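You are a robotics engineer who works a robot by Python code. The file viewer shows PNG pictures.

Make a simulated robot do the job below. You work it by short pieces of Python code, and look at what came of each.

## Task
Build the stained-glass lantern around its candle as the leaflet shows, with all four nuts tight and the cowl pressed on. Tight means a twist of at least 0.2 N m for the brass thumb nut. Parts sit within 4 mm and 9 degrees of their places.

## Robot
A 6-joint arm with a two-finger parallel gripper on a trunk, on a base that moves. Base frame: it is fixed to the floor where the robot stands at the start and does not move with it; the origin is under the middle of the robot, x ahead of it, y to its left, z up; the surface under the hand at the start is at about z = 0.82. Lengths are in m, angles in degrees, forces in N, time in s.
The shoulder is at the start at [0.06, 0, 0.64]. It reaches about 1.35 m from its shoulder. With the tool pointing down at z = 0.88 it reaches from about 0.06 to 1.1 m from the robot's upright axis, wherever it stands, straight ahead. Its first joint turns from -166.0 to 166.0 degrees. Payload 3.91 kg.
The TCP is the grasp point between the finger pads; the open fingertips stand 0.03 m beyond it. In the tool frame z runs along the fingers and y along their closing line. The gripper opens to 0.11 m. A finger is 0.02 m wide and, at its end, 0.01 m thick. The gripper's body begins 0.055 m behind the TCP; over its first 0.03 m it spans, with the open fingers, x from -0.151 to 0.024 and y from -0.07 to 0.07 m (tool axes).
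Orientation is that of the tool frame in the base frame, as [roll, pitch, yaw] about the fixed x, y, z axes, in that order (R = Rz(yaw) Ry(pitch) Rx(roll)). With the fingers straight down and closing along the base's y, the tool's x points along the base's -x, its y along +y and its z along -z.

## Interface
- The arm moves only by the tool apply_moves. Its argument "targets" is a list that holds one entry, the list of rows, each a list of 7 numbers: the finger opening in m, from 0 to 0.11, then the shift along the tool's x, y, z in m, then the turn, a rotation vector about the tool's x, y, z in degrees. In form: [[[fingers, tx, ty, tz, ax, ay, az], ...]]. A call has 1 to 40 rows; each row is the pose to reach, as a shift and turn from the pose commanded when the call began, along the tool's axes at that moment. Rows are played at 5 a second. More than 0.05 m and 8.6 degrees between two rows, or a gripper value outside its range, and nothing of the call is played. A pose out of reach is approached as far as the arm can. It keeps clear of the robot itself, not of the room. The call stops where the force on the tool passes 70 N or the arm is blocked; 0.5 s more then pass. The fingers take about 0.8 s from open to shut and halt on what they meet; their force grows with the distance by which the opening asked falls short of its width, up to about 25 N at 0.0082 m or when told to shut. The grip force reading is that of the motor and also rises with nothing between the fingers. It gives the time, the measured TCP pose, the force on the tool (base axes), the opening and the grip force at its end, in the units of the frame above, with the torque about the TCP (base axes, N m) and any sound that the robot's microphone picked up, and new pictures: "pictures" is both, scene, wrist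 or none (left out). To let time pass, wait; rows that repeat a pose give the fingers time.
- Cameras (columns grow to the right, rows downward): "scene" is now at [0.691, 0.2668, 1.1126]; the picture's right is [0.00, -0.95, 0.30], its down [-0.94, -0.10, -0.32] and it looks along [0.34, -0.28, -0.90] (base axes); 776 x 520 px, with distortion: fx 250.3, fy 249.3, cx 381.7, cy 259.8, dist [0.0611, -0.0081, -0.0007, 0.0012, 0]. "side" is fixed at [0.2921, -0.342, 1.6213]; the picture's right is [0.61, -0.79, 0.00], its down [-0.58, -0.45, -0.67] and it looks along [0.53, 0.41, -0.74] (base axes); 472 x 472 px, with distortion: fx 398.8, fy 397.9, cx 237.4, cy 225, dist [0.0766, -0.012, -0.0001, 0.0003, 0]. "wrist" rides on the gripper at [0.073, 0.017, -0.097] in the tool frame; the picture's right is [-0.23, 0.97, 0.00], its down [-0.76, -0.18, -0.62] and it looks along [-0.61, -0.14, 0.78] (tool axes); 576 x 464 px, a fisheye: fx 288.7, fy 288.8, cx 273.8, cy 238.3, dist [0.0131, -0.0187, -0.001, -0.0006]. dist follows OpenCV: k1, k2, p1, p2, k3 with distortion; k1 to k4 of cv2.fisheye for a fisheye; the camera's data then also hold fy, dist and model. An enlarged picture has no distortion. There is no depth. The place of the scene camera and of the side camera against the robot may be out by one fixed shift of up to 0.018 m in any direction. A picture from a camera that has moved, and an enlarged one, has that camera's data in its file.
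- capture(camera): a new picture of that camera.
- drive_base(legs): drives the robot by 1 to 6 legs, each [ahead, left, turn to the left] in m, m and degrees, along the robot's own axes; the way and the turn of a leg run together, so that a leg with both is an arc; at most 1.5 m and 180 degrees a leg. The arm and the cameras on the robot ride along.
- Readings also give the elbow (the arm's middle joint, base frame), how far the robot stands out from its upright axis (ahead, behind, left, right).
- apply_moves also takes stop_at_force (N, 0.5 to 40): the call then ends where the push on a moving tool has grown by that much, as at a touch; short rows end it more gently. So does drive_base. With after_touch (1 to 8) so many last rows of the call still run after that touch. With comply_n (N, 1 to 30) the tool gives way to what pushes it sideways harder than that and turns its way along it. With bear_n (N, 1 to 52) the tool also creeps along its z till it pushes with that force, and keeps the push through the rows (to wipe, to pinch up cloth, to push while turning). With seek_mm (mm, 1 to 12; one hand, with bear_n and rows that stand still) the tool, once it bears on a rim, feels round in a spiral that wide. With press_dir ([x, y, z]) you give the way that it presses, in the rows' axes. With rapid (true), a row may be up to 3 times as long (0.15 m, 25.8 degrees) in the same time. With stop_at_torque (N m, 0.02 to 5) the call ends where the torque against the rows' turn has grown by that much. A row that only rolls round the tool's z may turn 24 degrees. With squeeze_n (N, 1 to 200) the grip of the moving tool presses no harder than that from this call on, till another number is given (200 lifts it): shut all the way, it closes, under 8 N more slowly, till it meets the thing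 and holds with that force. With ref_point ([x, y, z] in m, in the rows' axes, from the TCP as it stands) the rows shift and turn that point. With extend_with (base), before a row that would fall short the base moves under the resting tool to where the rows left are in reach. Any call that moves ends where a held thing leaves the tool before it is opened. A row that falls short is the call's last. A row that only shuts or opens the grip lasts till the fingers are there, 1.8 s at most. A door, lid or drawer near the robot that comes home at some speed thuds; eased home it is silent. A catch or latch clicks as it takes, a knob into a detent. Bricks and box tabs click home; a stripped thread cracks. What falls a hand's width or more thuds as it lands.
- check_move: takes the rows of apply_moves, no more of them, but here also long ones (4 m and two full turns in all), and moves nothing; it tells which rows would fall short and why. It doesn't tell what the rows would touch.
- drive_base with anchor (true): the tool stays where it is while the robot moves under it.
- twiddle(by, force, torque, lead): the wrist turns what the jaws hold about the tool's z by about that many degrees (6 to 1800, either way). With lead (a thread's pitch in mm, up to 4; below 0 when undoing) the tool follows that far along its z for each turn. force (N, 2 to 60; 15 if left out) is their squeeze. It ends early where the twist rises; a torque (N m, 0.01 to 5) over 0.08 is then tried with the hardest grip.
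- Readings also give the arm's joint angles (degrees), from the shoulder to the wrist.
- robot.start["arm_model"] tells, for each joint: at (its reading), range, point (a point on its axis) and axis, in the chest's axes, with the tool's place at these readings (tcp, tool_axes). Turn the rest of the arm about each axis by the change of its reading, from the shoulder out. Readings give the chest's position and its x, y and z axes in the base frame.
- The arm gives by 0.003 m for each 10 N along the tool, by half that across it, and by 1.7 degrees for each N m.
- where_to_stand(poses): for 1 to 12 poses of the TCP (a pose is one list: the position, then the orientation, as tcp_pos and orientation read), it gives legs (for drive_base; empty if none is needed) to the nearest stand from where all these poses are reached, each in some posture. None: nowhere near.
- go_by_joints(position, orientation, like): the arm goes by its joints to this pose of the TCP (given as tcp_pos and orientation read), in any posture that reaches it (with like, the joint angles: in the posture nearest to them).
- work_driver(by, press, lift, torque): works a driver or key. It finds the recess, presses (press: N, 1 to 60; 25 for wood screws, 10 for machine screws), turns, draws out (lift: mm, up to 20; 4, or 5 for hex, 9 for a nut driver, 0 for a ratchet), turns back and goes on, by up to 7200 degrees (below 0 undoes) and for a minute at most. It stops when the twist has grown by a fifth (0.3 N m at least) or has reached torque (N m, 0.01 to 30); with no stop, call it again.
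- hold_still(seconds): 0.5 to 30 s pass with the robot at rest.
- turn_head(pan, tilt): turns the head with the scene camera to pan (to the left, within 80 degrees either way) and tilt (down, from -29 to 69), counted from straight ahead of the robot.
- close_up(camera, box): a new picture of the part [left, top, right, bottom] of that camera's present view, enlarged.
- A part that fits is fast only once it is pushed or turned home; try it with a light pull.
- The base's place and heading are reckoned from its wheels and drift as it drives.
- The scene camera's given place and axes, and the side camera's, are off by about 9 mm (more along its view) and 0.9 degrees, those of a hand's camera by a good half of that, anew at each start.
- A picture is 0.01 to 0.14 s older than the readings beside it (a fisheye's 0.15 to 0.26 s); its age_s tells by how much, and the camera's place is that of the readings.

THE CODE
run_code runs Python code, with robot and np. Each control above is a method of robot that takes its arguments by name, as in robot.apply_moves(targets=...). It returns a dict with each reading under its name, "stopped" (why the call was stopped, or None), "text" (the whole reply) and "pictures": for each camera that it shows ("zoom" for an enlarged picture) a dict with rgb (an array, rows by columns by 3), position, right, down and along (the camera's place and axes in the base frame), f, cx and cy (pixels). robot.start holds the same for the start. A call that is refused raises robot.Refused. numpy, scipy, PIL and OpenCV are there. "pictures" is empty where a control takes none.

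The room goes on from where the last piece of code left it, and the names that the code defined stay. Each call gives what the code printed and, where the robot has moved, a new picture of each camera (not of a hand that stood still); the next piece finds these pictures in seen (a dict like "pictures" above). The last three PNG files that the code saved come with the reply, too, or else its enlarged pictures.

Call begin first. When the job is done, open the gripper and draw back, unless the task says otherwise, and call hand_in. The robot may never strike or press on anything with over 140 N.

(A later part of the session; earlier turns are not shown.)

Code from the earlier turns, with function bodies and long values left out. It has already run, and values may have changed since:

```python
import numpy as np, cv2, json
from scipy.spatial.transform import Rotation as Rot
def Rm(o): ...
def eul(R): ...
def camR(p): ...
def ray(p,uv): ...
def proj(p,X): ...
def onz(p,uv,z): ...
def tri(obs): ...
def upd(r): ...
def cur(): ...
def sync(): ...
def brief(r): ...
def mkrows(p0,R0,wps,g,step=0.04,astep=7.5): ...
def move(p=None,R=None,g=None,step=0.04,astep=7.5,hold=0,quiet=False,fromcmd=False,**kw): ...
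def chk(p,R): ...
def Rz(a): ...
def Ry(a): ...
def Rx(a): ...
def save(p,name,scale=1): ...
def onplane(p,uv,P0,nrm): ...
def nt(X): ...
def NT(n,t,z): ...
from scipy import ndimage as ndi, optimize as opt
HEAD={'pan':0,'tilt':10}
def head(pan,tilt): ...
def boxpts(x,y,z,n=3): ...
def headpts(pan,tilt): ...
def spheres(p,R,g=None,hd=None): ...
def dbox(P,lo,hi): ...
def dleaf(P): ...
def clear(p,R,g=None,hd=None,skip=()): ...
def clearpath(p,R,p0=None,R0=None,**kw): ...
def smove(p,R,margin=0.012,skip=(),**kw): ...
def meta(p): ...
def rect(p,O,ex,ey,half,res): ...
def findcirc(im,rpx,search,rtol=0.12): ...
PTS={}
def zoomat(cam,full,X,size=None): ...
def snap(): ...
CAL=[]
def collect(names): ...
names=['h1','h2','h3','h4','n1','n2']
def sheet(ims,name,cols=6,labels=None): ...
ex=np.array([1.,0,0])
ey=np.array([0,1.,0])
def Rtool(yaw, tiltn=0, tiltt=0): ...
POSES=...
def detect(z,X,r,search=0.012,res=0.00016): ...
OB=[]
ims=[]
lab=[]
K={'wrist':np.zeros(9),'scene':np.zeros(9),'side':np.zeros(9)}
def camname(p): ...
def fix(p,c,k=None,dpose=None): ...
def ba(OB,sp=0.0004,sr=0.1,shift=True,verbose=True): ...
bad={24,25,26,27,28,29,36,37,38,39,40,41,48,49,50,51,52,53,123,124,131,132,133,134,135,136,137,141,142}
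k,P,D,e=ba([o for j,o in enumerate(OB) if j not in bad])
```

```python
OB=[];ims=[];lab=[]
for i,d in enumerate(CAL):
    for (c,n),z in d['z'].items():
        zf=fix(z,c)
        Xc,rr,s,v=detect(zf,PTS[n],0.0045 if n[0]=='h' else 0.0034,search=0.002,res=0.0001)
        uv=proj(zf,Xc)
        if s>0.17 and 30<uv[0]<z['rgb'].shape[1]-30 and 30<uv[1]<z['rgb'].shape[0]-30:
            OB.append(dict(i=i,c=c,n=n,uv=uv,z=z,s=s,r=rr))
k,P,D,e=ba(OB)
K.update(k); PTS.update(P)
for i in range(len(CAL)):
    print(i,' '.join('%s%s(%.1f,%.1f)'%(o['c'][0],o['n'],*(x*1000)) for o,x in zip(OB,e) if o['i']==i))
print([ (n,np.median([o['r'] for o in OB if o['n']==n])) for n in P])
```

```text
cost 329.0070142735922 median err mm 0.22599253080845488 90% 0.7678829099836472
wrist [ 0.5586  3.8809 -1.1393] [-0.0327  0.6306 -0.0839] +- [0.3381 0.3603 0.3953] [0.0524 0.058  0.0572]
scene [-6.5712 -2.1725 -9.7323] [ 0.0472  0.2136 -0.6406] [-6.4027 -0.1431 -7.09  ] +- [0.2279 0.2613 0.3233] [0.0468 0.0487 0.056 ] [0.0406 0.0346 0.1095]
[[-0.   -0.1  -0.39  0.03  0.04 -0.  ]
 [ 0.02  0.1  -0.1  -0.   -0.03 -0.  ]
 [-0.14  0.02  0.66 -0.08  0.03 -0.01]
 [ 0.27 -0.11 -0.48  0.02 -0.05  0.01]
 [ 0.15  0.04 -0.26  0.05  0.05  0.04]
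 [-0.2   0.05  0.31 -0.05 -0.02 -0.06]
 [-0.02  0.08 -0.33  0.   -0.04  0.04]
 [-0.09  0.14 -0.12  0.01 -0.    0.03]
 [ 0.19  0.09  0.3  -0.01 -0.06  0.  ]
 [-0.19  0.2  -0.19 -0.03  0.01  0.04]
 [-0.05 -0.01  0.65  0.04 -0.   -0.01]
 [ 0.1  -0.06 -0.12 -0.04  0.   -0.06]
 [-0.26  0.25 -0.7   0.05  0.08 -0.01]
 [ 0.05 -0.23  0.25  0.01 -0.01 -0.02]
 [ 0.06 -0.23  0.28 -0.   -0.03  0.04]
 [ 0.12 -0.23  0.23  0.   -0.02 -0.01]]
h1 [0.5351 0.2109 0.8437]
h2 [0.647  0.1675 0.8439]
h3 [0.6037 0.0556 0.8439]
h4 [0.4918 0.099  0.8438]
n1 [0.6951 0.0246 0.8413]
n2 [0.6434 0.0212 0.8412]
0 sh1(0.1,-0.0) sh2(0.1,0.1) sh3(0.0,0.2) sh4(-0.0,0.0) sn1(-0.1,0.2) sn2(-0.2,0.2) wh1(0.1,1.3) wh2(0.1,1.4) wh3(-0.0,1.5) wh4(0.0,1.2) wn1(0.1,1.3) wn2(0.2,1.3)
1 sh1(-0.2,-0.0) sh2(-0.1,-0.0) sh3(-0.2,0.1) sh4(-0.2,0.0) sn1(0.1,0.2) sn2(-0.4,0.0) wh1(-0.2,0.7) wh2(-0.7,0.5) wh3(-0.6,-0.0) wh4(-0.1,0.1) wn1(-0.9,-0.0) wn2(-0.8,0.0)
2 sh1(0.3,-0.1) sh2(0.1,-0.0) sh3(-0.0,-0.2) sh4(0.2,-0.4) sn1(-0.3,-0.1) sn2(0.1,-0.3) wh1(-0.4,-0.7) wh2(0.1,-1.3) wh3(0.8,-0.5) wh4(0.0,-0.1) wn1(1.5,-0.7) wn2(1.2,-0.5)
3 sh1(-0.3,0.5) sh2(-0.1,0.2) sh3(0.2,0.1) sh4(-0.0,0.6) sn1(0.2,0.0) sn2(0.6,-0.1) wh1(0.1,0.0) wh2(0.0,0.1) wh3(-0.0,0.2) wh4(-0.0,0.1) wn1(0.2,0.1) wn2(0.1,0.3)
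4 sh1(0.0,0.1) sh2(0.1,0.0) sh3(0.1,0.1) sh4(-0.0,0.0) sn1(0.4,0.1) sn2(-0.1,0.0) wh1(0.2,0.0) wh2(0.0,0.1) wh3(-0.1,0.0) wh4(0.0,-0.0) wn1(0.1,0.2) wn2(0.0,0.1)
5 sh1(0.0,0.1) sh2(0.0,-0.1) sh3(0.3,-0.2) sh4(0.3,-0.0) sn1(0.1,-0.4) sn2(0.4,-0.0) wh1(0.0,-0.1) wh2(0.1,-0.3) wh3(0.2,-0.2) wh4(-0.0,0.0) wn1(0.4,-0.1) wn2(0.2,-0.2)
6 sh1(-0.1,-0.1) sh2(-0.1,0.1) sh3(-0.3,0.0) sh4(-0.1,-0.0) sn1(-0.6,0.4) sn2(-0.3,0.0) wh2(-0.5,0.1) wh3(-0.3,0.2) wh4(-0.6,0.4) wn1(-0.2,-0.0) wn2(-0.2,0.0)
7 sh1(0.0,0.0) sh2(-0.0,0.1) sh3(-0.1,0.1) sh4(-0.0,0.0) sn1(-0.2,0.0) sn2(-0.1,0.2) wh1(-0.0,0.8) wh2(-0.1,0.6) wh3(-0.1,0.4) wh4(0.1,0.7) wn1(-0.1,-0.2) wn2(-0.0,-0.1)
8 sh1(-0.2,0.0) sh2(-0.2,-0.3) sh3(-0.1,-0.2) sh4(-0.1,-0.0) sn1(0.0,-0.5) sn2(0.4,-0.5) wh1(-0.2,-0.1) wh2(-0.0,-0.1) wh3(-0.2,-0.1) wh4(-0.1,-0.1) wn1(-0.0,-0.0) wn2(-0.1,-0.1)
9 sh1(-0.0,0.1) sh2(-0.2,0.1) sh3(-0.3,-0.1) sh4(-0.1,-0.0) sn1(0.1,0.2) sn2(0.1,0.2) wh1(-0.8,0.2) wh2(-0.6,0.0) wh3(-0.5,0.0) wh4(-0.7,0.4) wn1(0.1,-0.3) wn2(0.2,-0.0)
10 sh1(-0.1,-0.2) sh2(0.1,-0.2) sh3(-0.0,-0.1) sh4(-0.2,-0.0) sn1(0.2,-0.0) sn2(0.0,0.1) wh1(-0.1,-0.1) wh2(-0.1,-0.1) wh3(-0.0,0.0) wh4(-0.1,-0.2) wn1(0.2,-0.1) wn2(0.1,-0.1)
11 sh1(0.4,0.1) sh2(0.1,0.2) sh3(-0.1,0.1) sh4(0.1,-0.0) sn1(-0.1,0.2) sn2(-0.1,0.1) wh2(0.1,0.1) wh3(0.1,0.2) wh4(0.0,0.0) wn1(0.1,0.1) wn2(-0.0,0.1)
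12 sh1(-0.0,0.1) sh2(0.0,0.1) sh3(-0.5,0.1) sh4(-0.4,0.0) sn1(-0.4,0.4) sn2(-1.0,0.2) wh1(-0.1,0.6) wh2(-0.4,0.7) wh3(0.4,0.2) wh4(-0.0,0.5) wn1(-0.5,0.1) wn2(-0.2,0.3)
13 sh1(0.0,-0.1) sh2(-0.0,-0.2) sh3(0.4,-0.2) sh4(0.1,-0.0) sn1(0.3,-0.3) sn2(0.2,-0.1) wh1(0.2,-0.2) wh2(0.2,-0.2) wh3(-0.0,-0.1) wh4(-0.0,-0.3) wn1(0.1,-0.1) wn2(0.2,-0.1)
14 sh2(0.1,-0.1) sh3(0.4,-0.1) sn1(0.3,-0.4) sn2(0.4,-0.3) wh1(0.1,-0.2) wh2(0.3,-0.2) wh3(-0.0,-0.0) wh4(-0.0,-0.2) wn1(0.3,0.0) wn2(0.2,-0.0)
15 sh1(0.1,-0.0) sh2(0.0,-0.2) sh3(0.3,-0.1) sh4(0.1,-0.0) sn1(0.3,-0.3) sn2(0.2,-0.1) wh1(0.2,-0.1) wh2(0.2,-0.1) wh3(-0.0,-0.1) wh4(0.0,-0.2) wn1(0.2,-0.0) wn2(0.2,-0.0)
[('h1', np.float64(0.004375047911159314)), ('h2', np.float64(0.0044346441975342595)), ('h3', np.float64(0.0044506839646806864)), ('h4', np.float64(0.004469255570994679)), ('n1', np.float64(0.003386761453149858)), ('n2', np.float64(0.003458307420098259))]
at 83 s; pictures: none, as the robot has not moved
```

```python
def pnp(obs,c):
    z0=obs[0]['z']
    def f(x):
        out=[]
        for o in obs:
            q=fix(o['z'],c,np.r_[x,0,0,0]); out+=list((proj(q,PTS[o['n']])-o['uv'])/o['z']['f']*0.25*(1 if o['n'][0]=='h' else .5))
        return np.array(out)*1000
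    s=opt.least_squares(f,K[c][:6],x_scale=0.001); return s.x,np.sqrt(np.mean(s.fun**2))
for i,d in enumerate(CAL):
    s,w=d['full']['scene'],d['full']['wrist']; Rt=Rm(d['r']['orientation']); pt=np.array(d['r']['tcp_pos'])
    print(i,d['r']['head pan, tilt'],(camR(w).T@(s['position']-w['position'])*1000).round(1),np.degrees(Rot.from_matrix(camR(w).T@camR(s)).as_rotvec()).round(2),(Rt.T@(w['position']-pt)*1000).round(1),d['r']['chest position'],d['r']['robot x, y, heading'])
for i,d in enumerate(CAL):
    o=[]
    for c in('scene','wrist'):
        x,r=pnp([o for o in OB if o['i']==i and o['c']==c],c); o.append('%s %s %s %.2f'%(c,(x[:3]*1000).round(1),np.degrees(x[3:]).round(2),r))
    print(i,*o)
```

```text
0 [0.1, 10.0] [ 20.1  67.7 172.4] [  4.75 -68.71 152.45] [ 72.6  16.5 -99.7] [0.2747, 0.5757, 0.6395] [0.2165, 0.5983, -22.8]
1 [0.1, 10.0] [ 21.3  69.5 170.5] [  4.83 -68.72 152.43] [ 72.5  15.9 -96.9] [0.2748, 0.5755, 0.6395] [0.2165, 0.5983, -22.8]
2 [0.1, 10.0] [ 19.9  69.3 173. ] [  4.9  -68.69 152.46] [ 74.2  17.3 -99. ] [0.2749, 0.5753, 0.6395] [0.2165, 0.5983, -22.8]
3 [0.1, 10.0] [ 19.8  68.2 171.1] [  4.87 -68.78 152.42] [ 72.2  17.2 -98.7] [0.275, 0.5753, 0.6395] [0.2165, 0.5983, -22.8]
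4 [0.1, 10.0] [ 21.2  69.2 170.7] [  4.76 -68.76 152.38] [ 72.6  15.5 -97.3] [0.2746, 0.5749, 0.6395] [0.2165, 0.5983, -22.8]
5 [0.1, 10.0] [ 19.8  70.  172.1] [  4.85 -68.9  152.49] [ 74.5  17.  -96.7] [0.2733, 0.5745, 0.6394] [0.2165, 0.5983, -22.8]
6 [0.1, 10.0] [ 21.   69.5 171.8] [  4.75 -68.91 152.37] [ 73.3  16.5 -98.2] [0.2733, 0.5745, 0.6394] [0.2165, 0.5983, -22.8]
7 [0.1, 10.0] [ 20.2  69.6 171.5] [  4.75 -68.84 152.35] [ 72.3  17.2 -97.5] [0.2754, 0.5739, 0.6394] [0.2165, 0.5983, -22.8]
8 [0.1, 10.0] [ 20.7  70.4 171.9] [  4.8  -68.8  152.45] [ 74.4  15.9 -97.4] [0.2756, 0.5747, 0.6398] [0.2165, 0.5983, -22.8]
9 [0.1, 10.0] [ 20.5  69.6 171. ] [  4.71 -68.76 152.41] [ 72.3  16.5 -96.7] [0.2756, 0.5743, 0.6398] [0.2165, 0.5983, -22.8]
10 [0.1, 10.0] [ 19.4  70.2 171.2] [  4.91 -68.82 152.46] [ 72.9  17.5 -97.4] [0.2756, 0.5742, 0.6398] [0.2165, 0.5983, -22.8]
11 [0.1, 10.0] [ 19.3  68.9 171.7] [  4.87 -68.79 152.52] [ 72.7  17.9 -98. ] [0.2752, 0.5747, 0.6399] [0.2165, 0.5983, -22.8]
12 [0.1, 10.0] [ 20.7  69.1 171.6] [  4.81 -68.73 152.38] [ 72.4  16.7 -98.4] [0.2749, 0.5742, 0.6401] [0.2165, 0.5983, -22.8]
13 [0.1, 22.0] [ 14.2  52.  155.5] [  2.78 -84.18 144.25] [ 74.1  17.9 -98.4] [0.2745, 0.5745, 0.6401] [0.2165, 0.5983, -22.8]
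14 [0.1, -4.9] [ 27.2  97.6 187.8] [  7.15 -48.51 160.52] [ 74.1  17.9 -98.4] [0.2745, 0.5745, 0.6401] [0.2165, 0.5983, -22.8]
15 [0.1, 10.0] [ 20.   70.2 172.6] [  4.76 -68.79 152.43] [ 74.1  17.9 -98.4] [0.2745, 0.5745, 0.6401] [0.2165, 0.5983, -22.8]
0 scene [-3.9  2.3 -1.6] [ 0.01  0.18 -0.65] 0.04 wrist [-0.2  1.7 -1. ] [-0.09  0.72 -0.05] 0.04
1 scene [ 0.1 -2.5 -2.7] [ 0.07  0.15 -0.64] 0.06 wrist [ 1.5  3.3 -2.8] [-0.17  0.59 -0.12] 0.03
2 scene [-2.7 -8.  -3.9] [ 0.13  0.16 -0.65] 0.05 wrist [0.7 3.9 0.9] [-0.07  0.57 -0.17] 0.02
3 scene [-7.2 -9.1 -4.2] [ 0.14  0.01 -0.66] 0.06 wrist [ 0.8  2.6 -1.2] [-0.11  0.58 -0.16] 0.04
4 scene [-4.4 -6.4 -1.5] [ 0.09  0.15 -0.63] 0.08 wrist [ 1.3  3.7 -1.3] [-0.04  0.53 -0.25] 0.04
5 scene [ 1.3 -0.3 -5.8] [ 0.17  0.31 -0.71] 0.04 wrist [ 0.4  3.4 -1.5] [-0.21  0.6  -0.  ] 0.05
6 scene [-3.1  6.6 -4.8] [ 0.34  0.02 -0.59] 0.04 wrist [ 2.7  3.6 -1.3] [-0.05  0.42 -0.17] 0.03
7 scene [-1.5  2.5 -3.1] [ 0.    0.18 -0.64] 0.03 wrist [ 3.3  2.9 -2.4] [-0.13  0.32 -0.39] 0.04
8 scene [-6.8  2.3 -1.1] [ 0.07  0.23 -0.63] 0.08 wrist [ 0.9  4.7 -1.3] [ 0.    0.61 -0.09] 0.04
9 scene [-9.1  1.9 -1.5] [-0.05  0.12 -0.65] 0.08 wrist [ 3.2  4.4 -2.1] [ 0.06  0.37 -0.32] 0.06
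10 scene [-12.8  -1.6  -2.8] [ 0.12  0.23 -0.63] 0.03 wrist [ 1.   4.9 -1.8] [ 0.01  0.59 -0.07] 0.04
11 scene [-14.1   1.1  -5.1] [ 0.08  0.25 -0.61] 0.05 wrist [ 0.6  3.8 -1. ] [ 0.02  0.55 -0.04] 0.02
12 scene [-4.1  0.  -0.8] [ 0.1   0.24 -0.62] 0.09 wrist [ 0.   1.1 -2.5] [-0.36  0.76 -0.08] 0.13
13 scene [-4.1  0.6 -0.8] [ 0.04  0.24 -0.64] 0.06 wrist [-0.5  4.4 -0.8] [-0.01  0.75 -0.  ] 0.03
14 scene [-3.3  4.7 -3.1] [ 0.14  0.01 -0.61] 0.02 wrist [-0.2  4.3 -0.9] [-0.02  0.73 -0.03] 0.04
15 scene [-3.9  2.1 -1.6] [ 0.    0.19 -0.65] 0.04 wrist [-0.3  4.3 -0.9] [-0.02  0.73 -0.02] 0.04
at 83 s; pictures: none, as the robot has not moved
```

```python
def orth(R):
    U,_,Vt=np.linalg.svd(R); return U@Vt
def relpose(d,c):
    Rt=Rm(d['r']['orientation']); pt=np.array(d['r']['tcp_pos']); p=d['full'][c]
    return Rt.T@(p['position']-pt), Rot.from_matrix(Rt.T@orth(camR(p)))
NOM={}
for key,idx,c in [('wrist',range(14),'wrist'),(10,list(range(13))+[15],'scene'),(22,[13],'scene'),(-5,[14],'scene')]:
    a=[relpose(CAL[i],c) for i in idx]; NOM[key]=(np.mean([x[0] for x in a],0),Rot.concatenate([x[1] for x in a]).mean().as_matrix())
    print(key,NOM[key][0]*1000,np.std([x[0] for x in a],0)*1000,np.degrees(np.std([(Rot.from_matrix(NOM[key][1]).inv()*x[1]).as_rotvec() for x in a],0)))
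def toolfrom(p,key):
    R=orth(camR(p))@NOM[key][1].T; return p['position']-R@NOM[key][0],R
def ba2(OB,verbose=True):
    nv=len(CAL); pn=sorted({o['n'] for o in OB}); keys=['wrist',10,22,-5]
    x0=np.r_[np.zeros(24),np.concatenate([PTS[n] for n in pn]),np.zeros(nv*6)]
    x0[:6]=K['wrist'][:6]
    for j in (1,2,3): x0[6*j:6*j+6]=K['scene'][:6]
    dc=np.array([camR(o['z']).T@ray(o['z'],o['uv']) for o in OB]); dc/=np.linalg.norm(dc,axis=1,keepdims=True)
    a_=np.cross(dc,[0,1,0]); a_/=np.linalg.norm(a_,axis=1,keepdims=True); b_=np.cross(dc,a_)
    ki=np.array([0 if o['c']=='wrist' else keys.index(CAL[o['i']]['head']['tilt']) for o in OB]); vi=np.array([o['i'] for o in OB]); pi=np.array([pn.index(o['n']) for o in OB])
    P0=np.array([d['r']['tcp_pos'] for d in CAL]); R0=np.array([Rm(d['r']['orientation']) for d in CAL])
    w=np.array([1 if o['n'][0]=='h' else 0.5 for o in OB])[:,None]
    def res(x,raw=False):
        m=x[:24].reshape(4,6); P=x[24:24+3*len(pn)].reshape(-1,3); D=x[24+3*len(pn):].reshape(-1,6)
        mp=np.array([NOM[k][0]+NOM[k][1]@m[j,:3] for j,k in enumerate(keys)]); mR=np.array([NOM[k][1]@Rot.from_rotvec(m[j,3:]).as_matrix() for j,k in enumerate(keys)])
        Pt=P0+D[:,:3]; Rt=Rot.from_rotvec(D[:,3:]).as_matrix()@R0
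        v=np.einsum('nji,nj->ni',Rt[vi],P[pi]-Pt[vi]); v=np.einsum('nji,nj->ni',mR[ki],v-mp[ki])
        e=np.c_[(v*a_).sum(1),(v*b_).sum(1)]
        if raw: return e,D,dict(zip(pn,P)),dict(zip(keys,zip(mp,mR))),Pt,Rt,m
        u=(e*w/0.00008).ravel(); u=np.sign(u)*np.sqrt(6*np.log1p(u*u/6))
        return np.r_[u,(D[:,:3]/0.0006).ravel(),(D[:,3:]/np.radians(0.1)).ravel()]
    def res2(x):
        e,D=res(x,True)[:2]; return np.r_[e.ravel()/0.0002,(D[:,:3]/0.0006).ravel(),(D[:,3:]/np.radians(0.1)).ravel()]
    x0=opt.least_squares(res2,x0,x_scale=0.001).x
    s=opt.least_squares(res,x0,x_scale=0.001); out=res(s.x,True); e=out[0]
    sig=np.sqrt(np.diag(np.linalg.inv(s.jac.T@s.jac)))
    print('cost',s.cost,'median',np.median(np.linalg.norm(e,axis=1))*1000,'90%',np.percentile(np.linalg.norm(e,axis=1),90)*1000)
    for j,k in enumerate(keys): print(k,out[6][j,:3]*1000,np.degrees(out[6][j,3:]),'+-',sig[6*j:6*j+3]*1000,np.degrees(sig[6*j+3:6*j+6]))
    return out
e,D,P,MOUNT,Pt,Rt,m=ba2(OB)
print(P)
for i,d in enumerate(CAL):
    pw,Rw=toolfrom(d['full']['wrist'],'wrist'); ps,Rs=toolfrom(d['full']['scene'],d['head']['tilt'])
    print(i,(D[i,:3]*1000).round(1),np.degrees(D[i,3:]).round(2),'| w',((Pt[i]-pw)*1000).round(1),np.degrees(Rot.from_matrix(Rt[i]@Rw.T).as_rotvec()).round(2),'| s',((Pt[i]-ps)*1000).round(1),np.degrees(Rot.from_matrix(Rt[i]@Rs.T).as_rotvec()).round(2),'err %.2f'%(1000*np.sqrt(np.mean([x@x for o,x in zip(OB,e) if o['i']==i]))))
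```

```text
wrist [ 73.066   16.8282 -97.88  ] [0.819  0.7068 0.8612] [0.0561 0.0666 0.0939]
10 [-88.5437   0.0189  -6.8566] [0.454  0.3246 0.4421] [0.0327 0.0705 0.0615]
22 [-63.0651   0.5544  -9.1222] [0. 0. 0.] [0. 0. 0.]
-5 [-120.3629    0.4852  -12.222 ] [0. 0. 0.] [0. 0. 0.]
cost 1966.4671802408538 median 0.19646257621487623 90% 7.791074722329882
wrist [ 0.9022 -1.2018 13.1873] [-0.1225  0.8054 -0.4226] +- [0.3439 0.7383 1.6808] [0.0453 0.0929 0.1081]
10 [-4.4879  3.227   7.7834] [-0.0284  0.3519 -0.9752] +- [0.3495 0.3863 1.2774] [0.0549 0.0652 0.133 ]
22 [-3.7195 -1.4917  8.3671] [ 0.0339  0.381  -1.024 ] +- [0.6116 0.5398 1.2468] [0.1149 0.1493 0.1377]
-5 [-2.9228  9.3861  6.2699] [-0.0102 -0.1285 -0.9879] +- [1.5707 2.0401 1.3999] [0.5173 0.3576 0.1959]
{'h1': array([0.5387, 0.204 , 0.8482]), 'h2': array([0.6445, 0.1638, 0.8481]), 'h3': array([0.6043, 0.058 , 0.8481]), 'h4': array([0.4985, 0.0983, 0.8482]), 'n1': array([0.6908, 0.0292, 0.8455]), 'n2': array([0.642 , 0.0258, 0.8455])}
0 [ 0.3 -2.7 -0.5] [-0.02  0.01 -0.01] | w [-0.1 -2.3 -2.2] [-0.12  0.06  0.01] | s [ 0.6 -2.7 -0.5] [-0.05  0.08  0.01] err 0.11
1 [ 0.9 -0.9 -2.5] [-0.05  0.01 -0.18] | w [ 1.8 -0.4 -1.4] [-0.14 -0.03 -0.13] | s [ 0.7 -0.9 -2.3] [-0.1  -0.02 -0.16] err 2.70
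2 [1.5 1.5 0.3] [ 0.08 -0.15 -0.1 ] | w [ 0.2  1.1 -0.8] [ 0.1  -0.07  0.02] | s [1.1 1.1 0.4] [ 0.18 -0.09 -0.  ] err 5.81
3 [ 0.2 -0.1  0.7] [-0.02  0.06 -0.13] | w [ 1.1  0.1 -0.1] [0.04 0.04 0.01] | s [-0.3  0.2  0.2] [ 0.08  0.02 -0.01] err 7.04
4 [0.7 0.  0.4] [0.01 0.03 0.06] | w [ 2.1 -0.2  0.3] [0.05 0.04 0.05] | s [ 0.9 -0.1  0.2] [0.01 0.01 0.01] err 5.12
5 [ 2.2  0.3 -2.3] [-0.04 -0.16  0.09] | w [ 1.4 -0.9 -1.1] [ 0.05 -0.12 -0.09] | s [ 1.8 -0.2 -1.1] [-0.03 -0.06 -0.04] err 4.02
6 [-2.5  0.7  1.6] [-0.1  -0.    0.12] | w [-2.3  0.9  1.1] [0.01 0.12 0.08] | s [-2.8  0.4  0.9] [-0.    0.02  0.1 ] err 1.38
7 [0.4 0.2 0.4] [ 0.02  0.11 -0.02] | w [-0.5  0.2  0.6] [0.   0.12 0.1 ] | s [-0.5  0.5  0.3] [0.03 0.07 0.04] err 1.98
8 [-0.8 -0.2  0.2] [-0.06 -0.01  0.05] | w [0.8 0.3 0.3] [-0.01 -0.08 -0.02] | s [-0.3  0.3  0. ] [-0.01 -0.08  0.  ] err 1.93
9 [0.5 0.4 0.2] [-0.05 -0.06  0.07] | w [-0.3  0.2  1.4] [-0.06 -0.08 -0.01] | s [-0.1  0.1  0.8] [ 0.   -0.04 -0.02] err 3.17
10 [-3.4  3.1 -1.2] [0.28 0.2  0.32] | w [-2.9  2.8 -0.8] [0.29 0.31 0.32] | s [-3.8  2.9 -1.6] [0.28 0.23 0.34] err 5.55
11 [ 1.5 -0.2 -1.6] [-0.05 -0.15 -0.06] | w [ 2.2 -1.  -1.4] [ 0.07 -0.08 -0.17] | s [ 1.8 -0.2 -1.2] [-0.02 -0.1  -0.11] err 6.68
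12 [ 0.5 -0.8  0.1] [-0.02  0.05 -0.05] | w [-0.  -0.4 -0.1] [-0.03 -0.01  0.04] | s [ 0.1 -0.7 -0. ] [-0.03  0.01 -0.03] err 1.33
13 [-0.6 -0.4  1.3] [ 0.    0.08 -0.04] | w [ 0.  -1.8  0.8] [ 0.01  0.06 -0.02] | s [-0.6 -0.4  1.3] [ 0.    0.08 -0.04] err 0.06
14 [-0.6 -0.4  1.4] [-0.01  0.08 -0.04] | w [ 0.  -1.8  0.9] [ 0.    0.05 -0.02] | s [-0.6 -0.4  1.4] [-0.01  0.08 -0.04] err 0.06
15 [-0.6 -0.6  1.4] [ 0.03  0.07 -0.02] | w [-0.  -2.   0.9] [ 0.04  0.04 -0.01] | s [-0.9 -1.1  1.1] [0.07 0.02 0.01] err 0.07
at 83 s; pictures: none, as the robot has not moved
```

```python
def ba2(OB,verbose=True):
    nv=len(CAL); pn=sorted({o['n'] for o in OB}); keys=['wrist',10,22,-5]
    x0=np.r_[np.zeros(24),K['scene'][6:],np.concatenate([PTS[n] for n in pn]),np.zeros(nv*6)]
    x0[:6]=K['wrist'][:6]
    for j in (1,2,3): x0[6*j:6*j+6]=K['scene'][:6]
    dc=np.array([camR(o['z']).T@ray(o['z'],o['uv']) for o in OB]); dc/=np.linalg.norm(dc,axis=1,keepdims=True)
    a_=np.cross(dc,[0,1,0]); a_/=np.linalg.norm(a_,axis=1,keepdims=True); b_=np.cross(dc,a_)
    ki=np.array([0 if o['c']=='wrist' else keys.index(CAL[o['i']]['head']['tilt']) for o in OB]); vi=np.array([o['i'] for o in OB]); pi=np.array([pn.index(o['n']) for o in OB])
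    P0=np.array([d['r']['tcp_pos'] for d in CAL]); R0=np.array([Rm(d['r']['orientation']) for d in CAL])
    w=np.array([1 if o['n'][0]=='h' else 0.5 for o in OB])[:,None]
    def res(x,raw=False):
        m=x[:24].reshape(4,6); sh=x[24:27]; P=x[27:27+3*len(pn)].reshape(-1,3); D=x[27+3*len(pn):].reshape(-1,6)
        mp=np.array([NOM[k][0]+NOM[k][1]@m[j,:3] for j,k in enumerate(keys)]); mR=np.array([NOM[k][1]@Rot.from_rotvec(m[j,3:]).as_matrix() for j,k in enumerate(keys)])
        Pt=P0+D[:,:3]; Rt=Rot.from_rotvec(D[:,3:]).as_matrix()@R0
        v=np.einsum('nji,nj->ni',Rt[vi],P[pi]-Pt[vi]-(ki>0)[:,None]*sh); v=np.einsum('nji,nj->ni',mR[ki],v-mp[ki])
        e=np.c_[(v*a_).sum(1),(v*b_).sum(1)]
        if raw: return e,D,dict(zip(pn,P)),dict(zip(keys,zip(mp,mR))),Pt,Rt,m,sh
        u=(e*w/0.00008).ravel(); u=np.sign(u)*np.sqrt(6*np.log1p(u*u/6))
        return np.r_[u,(D[:,:3]/0.0005).ravel(),(D[:,3:]/np.radians(0.07)).ravel()]
    def res2(x):
        e,D=res(x,True)[:2]; return np.r_[e.ravel()/0.0002,(D[:,:3]/0.0006).ravel(),(D[:,3:]/np.radians(0.1)).ravel()]
    x0=opt.least_squares(res2,x0,x_scale=0.001).x
    s=opt.least_squares(res,x0,x_scale=0.001); out=res(s.x,True); e=out[0]
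    sig=np.sqrt(np.diag(np.linalg.inv(s.jac.T@s.jac)))
    print('cost',s.cost,'median',np.median(np.linalg.norm(e,axis=1))*1000,'90%',np.percentile(np.linalg.norm(e,axis=1),90)*1000,'shift',out[7]*1000)
    for j,k in enumerate(keys): print(k,out[6][j,:3]*1000,np.degrees(out[6][j,3:]),'+-',sig[6*j:6*j+3]*1000,np.degrees(sig[6*j+3:6*j+6]))
    return out
e,D,P,MOUNT,Pt,Rt,m,SH=ba2(OB)
print(P)
for i,d in enumerate(CAL):
    pw,Rw=toolfrom(d['full']['wrist'],'wrist'); ps,Rs=toolfrom(d['full']['scene'],d['head']['tilt'])
    print(i,(D[i,:3]*1000).round(1),np.degrees(D[i,3:]).round(2),'| w',((Pt[i]-pw)*1000).round(1),np.degrees(Rot.from_matrix(Rt[i]@Rw.T).as_rotvec()).round(2),'| s',((Pt[i]-ps)*1000).round(1),np.degrees(Rot.from_matrix(Rt[i]@Rs.T).as_rotvec()).round(2),'err %.2f'%(1000*np.sqrt(np.mean([x@x for o,x in zip(OB,e) if o['i']==i]))))
```

```text
cost 110.95021606881197 median 0.0698521990611483 90% 0.1935218530578978 shift [-5.75   -0.433  -8.0749]
wrist [1.1526 2.1707 1.4511] [-0.0589  0.5767 -0.1577] +- [0.2738 0.6016 1.3894] [0.0322 0.0646 0.0725]
10 [-6.3582 -1.8056 -8.2535] [ 0.0505  0.1849 -0.6776] +- [0.2316 0.3061 1.0844] [0.0312 0.0346 0.0899]
22 [-6.1991 -2.5037 -7.8042] [ 0.0309  0.2612 -0.6994] +- [0.5657 0.4893 1.0661] [0.1001 0.1282 0.0978]
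-5 [-5.6316 -1.1679 -7.8039] [ 0.0748  0.043  -0.671 ] +- [1.5395 1.957  1.2268] [0.4765 0.3329 0.161 ]
{'h1': array([0.5358, 0.2098, 0.8428]), 'h2': array([0.647 , 0.1668, 0.8428]), 'h3': array([0.604 , 0.0556, 0.8427]), 'h4': array([0.4928, 0.0986, 0.8427]), 'n1': array([0.6949, 0.0248, 0.84  ]), 'n2': array([0.6435, 0.0214, 0.8399])}
0 [-0.2 -0.3 -0.1] [ 0.03 -0.01 -0.  ] | w [-0.6  0.1 -1.9] [-0.06  0.04  0.02] | s [ 0.2 -0.3 -0.2] [-0.    0.06  0.02] err 0.10
1 [-0.1 -0.1 -0.1] [ 0.02  0.02 -0.02] | w [0.8 0.4 1. ] [-0.07 -0.02  0.02] | s [-0.3 -0.1  0.1] [-0.03 -0.01 -0.01] err 0.12
2 [ 0.3  0.1 -0.3] [-0.01 -0.03 -0.08] | w [-1.  -0.4 -1.3] [0.   0.05 0.04] | s [-0.1 -0.4 -0.1] [0.09 0.03 0.02] err 0.11
3 [-0.  -0.4  0.4] [-0.04  0.03 -0.11] | w [ 0.8 -0.3 -0.4] [0.02 0.01 0.03] | s [-0.5 -0.2 -0. ] [ 0.06 -0.01  0.01] err 0.15
4 [-0.3 -0.2 -0. ] [0.03 0.05 0.08] | w [ 1.2 -0.5 -0. ] [0.07 0.05 0.07] | s [-0.  -0.4 -0.1] [0.03 0.03 0.03] err 0.13
5 [ 0.3  0.4 -1.1] [-0.01 -0.04  0.1 ] | w [-0.5 -0.8  0.1] [ 0.08 -0.   -0.08] | s [ 0.  -0.1  0. ] [ 0.    0.06 -0.03] err 0.11
6 [-0.1  0.1  0.4] [-0.03 -0.08 -0.01] | w [ 0.1  0.3 -0.1] [ 0.07  0.05 -0.04] | s [-0.3 -0.3 -0.3] [ 0.06 -0.05 -0.02] err 0.13
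7 [ 0.4 -0.3  0.1] [-0.04 -0.   -0.06] | w [-0.5 -0.3  0.3] [-0.05  0.01  0.06] | s [-0.5  0.  -0. ] [-0.03 -0.05  0.  ] err 0.15
8 [-0.6 -0.4 -0. ] [-0.04  0.05  0.06] | w [1.  0.1 0.1] [ 0.01 -0.02 -0.01] | s [-0.1  0.1 -0.2] [ 0.01 -0.02  0.01] err 0.18
9 [ 0.3  0.4 -0.5] [-0.02 -0.03  0.1 ] | w [-0.5  0.2  0.7] [-0.03 -0.04  0.02] | s [-0.2  0.1  0. ] [ 0.03 -0.01  0.01] err 0.23
10 [0.3 0.3 0.2] [ 0.03 -0.04 -0.03] | w [ 0.7 -0.   0.7] [ 0.04  0.06 -0.03] | s [-0.2  0.  -0.1] [ 0.03 -0.02 -0.  ] err 0.11
11 [-0.2  0.1 -0.3] [-0.02  0.01  0.02] | w [ 0.4 -0.8 -0.1] [ 0.1   0.09 -0.08] | s [-0.   0.1  0. ] [ 0.02  0.06 -0.03] err 0.07
12 [ 0.2 -0.   0.2] [-0.01  0.03  0.01] | w [-0.3  0.4 -0. ] [-0.02 -0.03  0.09] | s [-0.2  0.   0.1] [-0.02 -0.01  0.02] err 0.22
13 [-0.1  0.1  0.4] [ 0.05  0.02 -0.02] | w [ 0.5 -1.3 -0.1] [ 0.06 -0.01 -0.  ] | s [-0.1  0.1  0.4] [ 0.05  0.02 -0.02] err 0.08
14 [-0.1  0.1  0.4] [ 0.04  0.01 -0.01] | w [ 0.5 -1.2 -0.1] [ 0.05 -0.01  0.  ] | s [-0.1  0.1  0.4] [ 0.04  0.01 -0.01] err 0.07
15 [0.1 0.2 0.2] [ 0.03  0.04 -0.02] | w [ 0.6 -1.2 -0.3] [ 0.04  0.01 -0.  ] | s [-0.2 -0.3 -0. ] [ 0.06 -0.    0.01] err 0.08
at 83 s; pictures: none, as the robot has not moved
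```

```python
K['scene']=np.r_[m[1],SH]; K['wrist']=np.r_[m[0],0,0,0]; PTS.update(P)
HK=[]
for pan,tilt in [(0,-28),(0,-15),(0,0),(0,10),(0,18),(0,26),(30,0),(-30,0),(70,0),(-70,0),(0,10)]:
    r=head(pan,tilt); HK.append((r['head pan, tilt'],meta(r['pictures']['scene']),r['tcp_pos'],r['orientation']))
    s=r['pictures']['scene']; Rt_=Rm(r['orientation'])
    print(r['head pan, tilt'],(Rt_.T@(s['position']-r['tcp_pos'])*1000).round(1),r['tcp_pos'],r['orientation'],r['wrist_force'],r['stopped'])
n0=len(CAL)
for p,R in [(NT(0.53,0.375,0.975),Rtool(-22-60)),(NT(0.45,0.33,1.22),Rtool(-22)),(NT(0.40,0.20,1.15),Rtool(-22+20)),(NT(0.62,0.36,1.11),Rtool(-22-90))]:
    r=smove(p,R,astep=6); collect(names)
save(np.zeros((4,4,3),np.uint8),'s.png')
```

```text
[0.1, -28.0] [-163.7    0.4  -35.4] [0.5917, 0.1268, 1.0503] [-179.8, -0.2, 157.7] [-0.3, 0.2, -1.1] None
[0.1, -15.0] [-140.4    0.5  -20.2] [0.5917, 0.1268, 1.0503] [-179.8, -0.2, 157.7] [0.1, 0.4, 0.0] None
[0.1, 0.0] [-110.1    0.5   -9.7] [0.5917, 0.1268, 1.0503] [-179.8, -0.2, 157.7] [0.7, 0.0, 0.0] None
[0.1, 10.1] [-88.6   0.5  -7.1] [0.5917, 0.1268, 1.0503] [-179.8, -0.2, 157.7] [-0.8, -0.4, 0.0] None
[0.1, 18.1] [-71.3   0.6  -7.9] [0.5917, 0.1268, 1.0503] [-179.8, -0.2, 157.7] [0.1, 0.2, 0.2] None
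[0.1, 25.9] [-54.8   0.5 -10.9] [0.5917, 0.1269, 1.0503] [-179.8, -0.2, 157.7] [0.1, -0.5, -0.4] None
[30.0, 0.0] [-110.1   60.7  -26. ] [0.5917, 0.1268, 1.0503] [-179.8, -0.3, 157.7] [0.4, 0.5, 0.8] None
[-30.0, 0.0] [-110.   -59.9  -25.8] [0.5917, 0.1268, 1.0503] [-179.8, -0.2, 157.7] [-0.2, -0.3, 0.6] None
[70.1, 0.0] [-110.2  114.   -89.2] [0.5917, 0.1268, 1.0503] [-179.8, -0.2, 157.7] [-1.1, -0.2, 0.6] None
[-69.9, 0.0] [-110.1 -112.9  -89. ] [0.5917, 0.1268, 1.0503] [-179.8, -0.2, 157.7] [0.9, 0.1, -0.9] None
[0.0, 10.0] [-88.7   0.4  -7.1] [0.5917, 0.1268, 1.0503] [-179.8, -0.2, 157.7] [1.2, -0.3, -0.5] None
t 102.3 p [0.6317, 0.1505, 0.9748] o [179.9, -0.4, 98.0] F [-0.4, 0.4, -0.3] M [-0.02, 0.03, 0.01] gap 0.11 gf 0.1   {}
t 105.7 p [0.5411, 0.1365, 1.2207] o [180.0, 0.3, 158.3] F [0.1, -0.5, 0.8] M [0.03, 0.01, 0.04] gap 0.11 gf 0.1   {}
t 107.7 p [0.445, 0.036, 1.1492] o [179.8, 0.2, 177.8] F [-0.8, 0.2, 0.0] M [0.02, -0.02, -0.02] gap 0.11 gf 0.0   {}
t 112.7 p [0.7095, 0.105, 1.1093] o [-180.0, 0.3, 68.1] F [0.3, 0.5, 0.6] M [0.02, -0.01, -0.01] gap 0.11 gf 0.1   {}
at 113 s; pictures: scene, wrist, side
```

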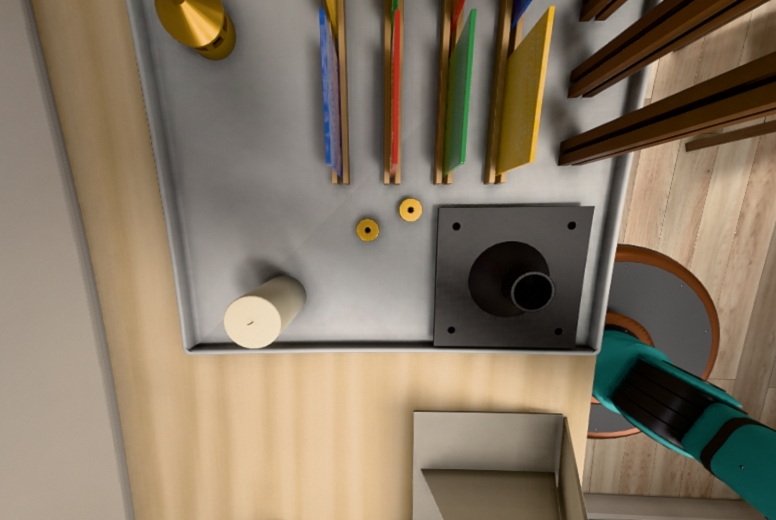

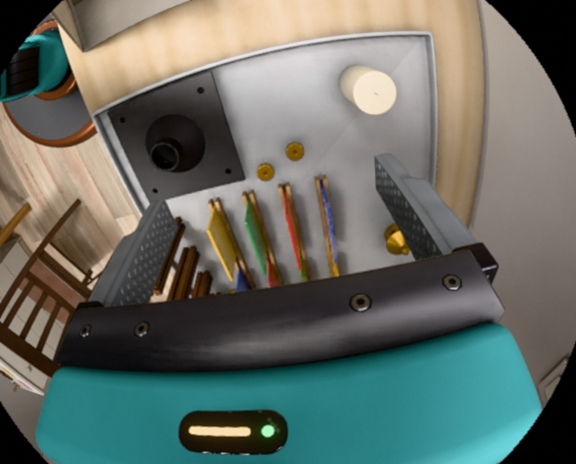

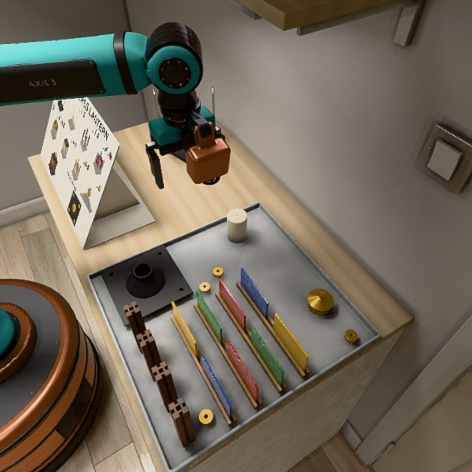

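```python
for i in range(n0,len(CAL)):
    d=CAL[i]
    for (c,n),z in d['z'].items():
        zf=fix(z,c)
        Xc,rr,s,v=detect(zf,PTS[n],0.0045 if n[0]=='h' else 0.0034,search=0.003,res=0.0001)
        uv=proj(zf,Xc)
        if s>0.17 and 30<uv[0]<z['rgb'].shape[1]-30 and 30<uv[1]<z['rgb'].shape[0]-30:
            OB.append(dict(i=i,c=c,n=n,uv=uv,z=z,s=s,r=rr))
e,D,P,MOUNT,Pt,Rt,m,SH=ba2(OB)
print(P,[np.linalg.norm(P[a]-P[b]) for a,b in[('h1','h2'),('h2','h3'),('h3','h4'),('h4','h1')]])
for i,d in list(enumerate(CAL))[n0:]:
    print(i,(D[i,:3]*1000).round(1),np.degrees(D[i,3:]).round(2),' '.join('%s%s(%.1f,%.1f)'%(o['c'][0],o['n'],*(x*1000)) for o,x in zip(OB,e) if o['i']==i))
# head model
def headR(pan,tilt):
    return Rx(-pan)@Ry(tilt)
def hres(x):
    o=[]
    for (pan,tilt),s,tp,to in HK:
        Rt_=Rm(to); H=headR(pan,tilt)
        o+=list((Rt_.T@(s['position']-tp)-x[:3]-H@x[3:6])*1000)
    return o
s=opt.least_squares(hres,[-.086,0,-.13,-.024,0,.12]); print(s.x,np.std(s.fun))
for (pan,tilt),s_,tp,to in HK: print(np.degrees(Rot.from_matrix(headR(pan,tilt).T@Rm(to).T@orth(camR(s_))@np.array([[0,1,0],[-1,0,0],[0,0,1]]).T).as_rotvec()).round(2),end=' ')
```

```text
cost 205.3134304844022 median 0.09199656751587101 90% 0.28233668151280594 shift [-5.837  -0.4451 -8.1103]
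wrist [ 0.6388  2.6103 -0.1042] [-0.0571  0.6722 -0.1395] +- [0.2418 0.3987 0.6397] [0.0275 0.0562 0.0647]
10 [-6.831  -1.9987 -9.2878] [ 0.0536  0.2678 -0.6842] +- [0.1885 0.1915 0.6158] [0.0264 0.0298 0.0805]
22 [-6.4134 -2.3932 -8.7881] [ 0.0302  0.2849 -0.7302] +- [0.5504 0.4844 0.609 ] [0.0991 0.1262 0.0899]
-5 [-5.9011 -1.8199 -8.7504] [ 0.0799  0.0557 -0.7066] +- [1.5213 1.8498 0.9187] [0.4697 0.3283 0.1547]
{'h1': array([0.5353, 0.2104, 0.8424]), 'h2': array([0.6472, 0.1672, 0.8424]), 'h3': array([0.604 , 0.0552, 0.8422]), 'h4': array([0.4921, 0.0985, 0.8423]), 'n1': array([0.6955, 0.0242, 0.8394]), 'n2': array([0.6437, 0.0208, 0.8394])} [np.float64(0.1199619983359035), np.float64(0.1199784609078033), np.float64(0.11998951367794257), np.float64(0.11992721827789772)]
16 [0.5 0.6 0.3] [0.05 0.06 0.06] sh1(-0.2,-0.0) sh2(-0.2,0.0) sh3(-0.3,0.0) sh4(-0.3,-0.0) sn1(-0.1,-0.2) sn2(-0.2,-0.0) wh1(-0.1,0.1) wh2(-0.2,0.0) wh3(-0.2,0.0) wh4(-0.0,-0.0) wn1(-0.1,0.0) wn2(-0.2,0.3)
17 [-0.3  0.  -0.6] [-0.05 -0.01 -0.05] sh1(-0.1,0.1) sh2(-0.1,-0.1) sh3(-0.1,-0.0) sh4(-0.1,0.0) sn1(0.0,-0.2) sn2(0.1,-0.1) wh1(-0.2,0.0) wh2(-0.0,0.0) wh3(-0.1,-0.0) wh4(-0.2,0.0) wn1(0.1,-0.3) wn2(0.1,-0.3)
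18 [-0.   0.7 -0.4] [-0.01 -0.01  0.02] sh1(-0.1,0.0) sh2(-0.1,0.0) sh3(-0.1,0.0) sh4(-0.1,-0.1) sn1(-0.5,0.2) sn2(-0.4,0.2) wh1(-0.1,0.0) wh2(-0.1,0.2) wh3(-0.1,0.1) wh4(-0.3,0.1) wn1(-0.1,0.0) wn2(0.0,-0.3)
19 [0.2 0.  0.8] [0.02 0.04 0.16] sh1(-0.1,-0.0) sh2(-0.1,0.1) sh3(-0.1,0.0) sh4(-0.0,-0.1) sn1(0.1,-0.3) sn2(-0.1,-0.1) wh1(-0.0,0.0) wh2(-0.2,0.0) wh3(-0.2,0.0) wh4(-0.1,-0.0) wn1(0.0,0.1) wn2(-0.1,0.1)
[-0.0852  0.0004 -0.1304 -0.0249 -0.0001  0.1207] 0.07057551633074557
[0.08 0.09 0.01] [0.07 0.04 0.03] [0.06 0.02 0.04] [0.05 0.   0.05] [0.05 0.03 0.06] [0.04 0.07 0.06] [ 0.05 -0.09  0.01] [-0.03  0.03  0.02] [ 0.06 -0.06  0.06] [ 0.03  0.02 -0.03] [0.03 0.07 0.05]
at 113 s; pictures: none, as the robot has not moved
```

```python
K['scene']=np.r_[m[1],SH]; K['wrist']=np.r_[m[0],0,0,0]; PTS.update(P)
HOFF=np.array([-0.0249,0,0.1207]); HPIV=NOM[10][0]-headR(0,10.0)@HOFF; RS0=headR(0,10.0).T@NOM[10][1]
def nomscene(pan,tilt):
    H=headR(pan,tilt); return HPIV+H@HOFF,H@RS0
def setcam(p,pos,Rc,c):
    q=dict(p); q.update(position=pos,right=Rc[:,0],down=Rc[:,1],along=Rc[:,2],cam=c); return q
class Shot:
    def __init__(s,wait=0.5):
        r=upd(robot.hold_still(seconds=wait)); s.r={k:v for k,v in r.items() if k not in('pictures','text')}
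        s.raw=snap(); pan,tilt=r['head pan, tilt']
        if abs(pan-HEAD['pan'])<0.15: pan=HEAD['pan']
        if abs(tilt-HEAD['tilt'])<0.15: tilt=(tilt+HEAD['tilt'])/2
        sp,sR=nomscene(pan,tilt)
        Rs=orth(camR(s.raw['scene']))@sR.T; Rw=orth(camR(s.raw['wrist']))@NOM['wrist'][1].T; Rr=Rm(r['orientation'])
        s.R=Rot.from_matrix([Rs,Rw,Rr]).mean(weights=[1.5,1,1]).as_matrix()
        ps=s.raw['scene']['position']-s.R@sp; pw=s.raw['wrist']['position']-s.R@NOM['wrist'][0]
        s.p=0.6*ps+0.32*np.array(r['tcp_pos'])+0.08*pw
        k=K['scene']; s.pose={'scene':(s.p+s.R@(sp+sR@k[:3])+k[6:9],s.R@sR@Rot.from_rotvec(k[3:6]).as_matrix()),
                              'wrist':(s.p+s.R@MOUNT['wrist'][0],s.R@MOUNT['wrist'][1])}
        s.s=setcam(s.raw['scene'],*s.pose['scene'],'scene'); s.w=setcam(s.raw['wrist'],*s.pose['wrist'],'wrist')
        s.c={'scene':s.s,'wrist':s.w}
    def zoom(s,c,X,size=None):
        z=zoomat(c,s.c[c],X,size)
        return None if z is None else setcam(z,*s.pose[c],c)
    def box(s,c,b):
        return setcam(robot.close_up(camera=c,box=list(b))['pictures']['zoom'],*s.pose[c],c)
    def tool(s,X): return (np.array(X)-s.p)@s.R
    def world(s,x): return s.p+np.array(x)@s.R.T
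r=smove(NT(0.45,0.36,1.17),Rtool(-22))
head(0,-28)
r=smove(NT(0.42,0.50,1.22),Rtool(-22,55,0))
U1=Shot(); save(U1.s,'u1.png',1.5)
r=smove(NT(0.42,0.90,1.22),Rtool(-22,55,0))
U2=Shot(); save(U2.s,'u2.png',1.5)
```

```text
t 116.3 p [0.5515, 0.1642, 1.1702] o [179.8, 0.1, 157.8] F [0.2, 0.0, -0.9] M [0.0, -0.01, 0.0] gap 0.11 gf 0.1   {}
t 120.6 p [0.5762, 0.3047, 1.2203] o [-179.6, 54.6, 158.5] F [-0.4, -0.3, 0.0] M [-0.03, -0.01, -0.01] gap 0.11 gf 0.1   {}
t 124.2 p [0.7261, 0.6764, 1.2203] o [-179.8, 54.9, 158.4] F [-0.4, -0.2, -1.0] M [0.01, 0.02, 0.02] gap 0.11 gf 0.1   {}
at 125 s; pictures: scene, wrist, side, u1.png, u2.png
```

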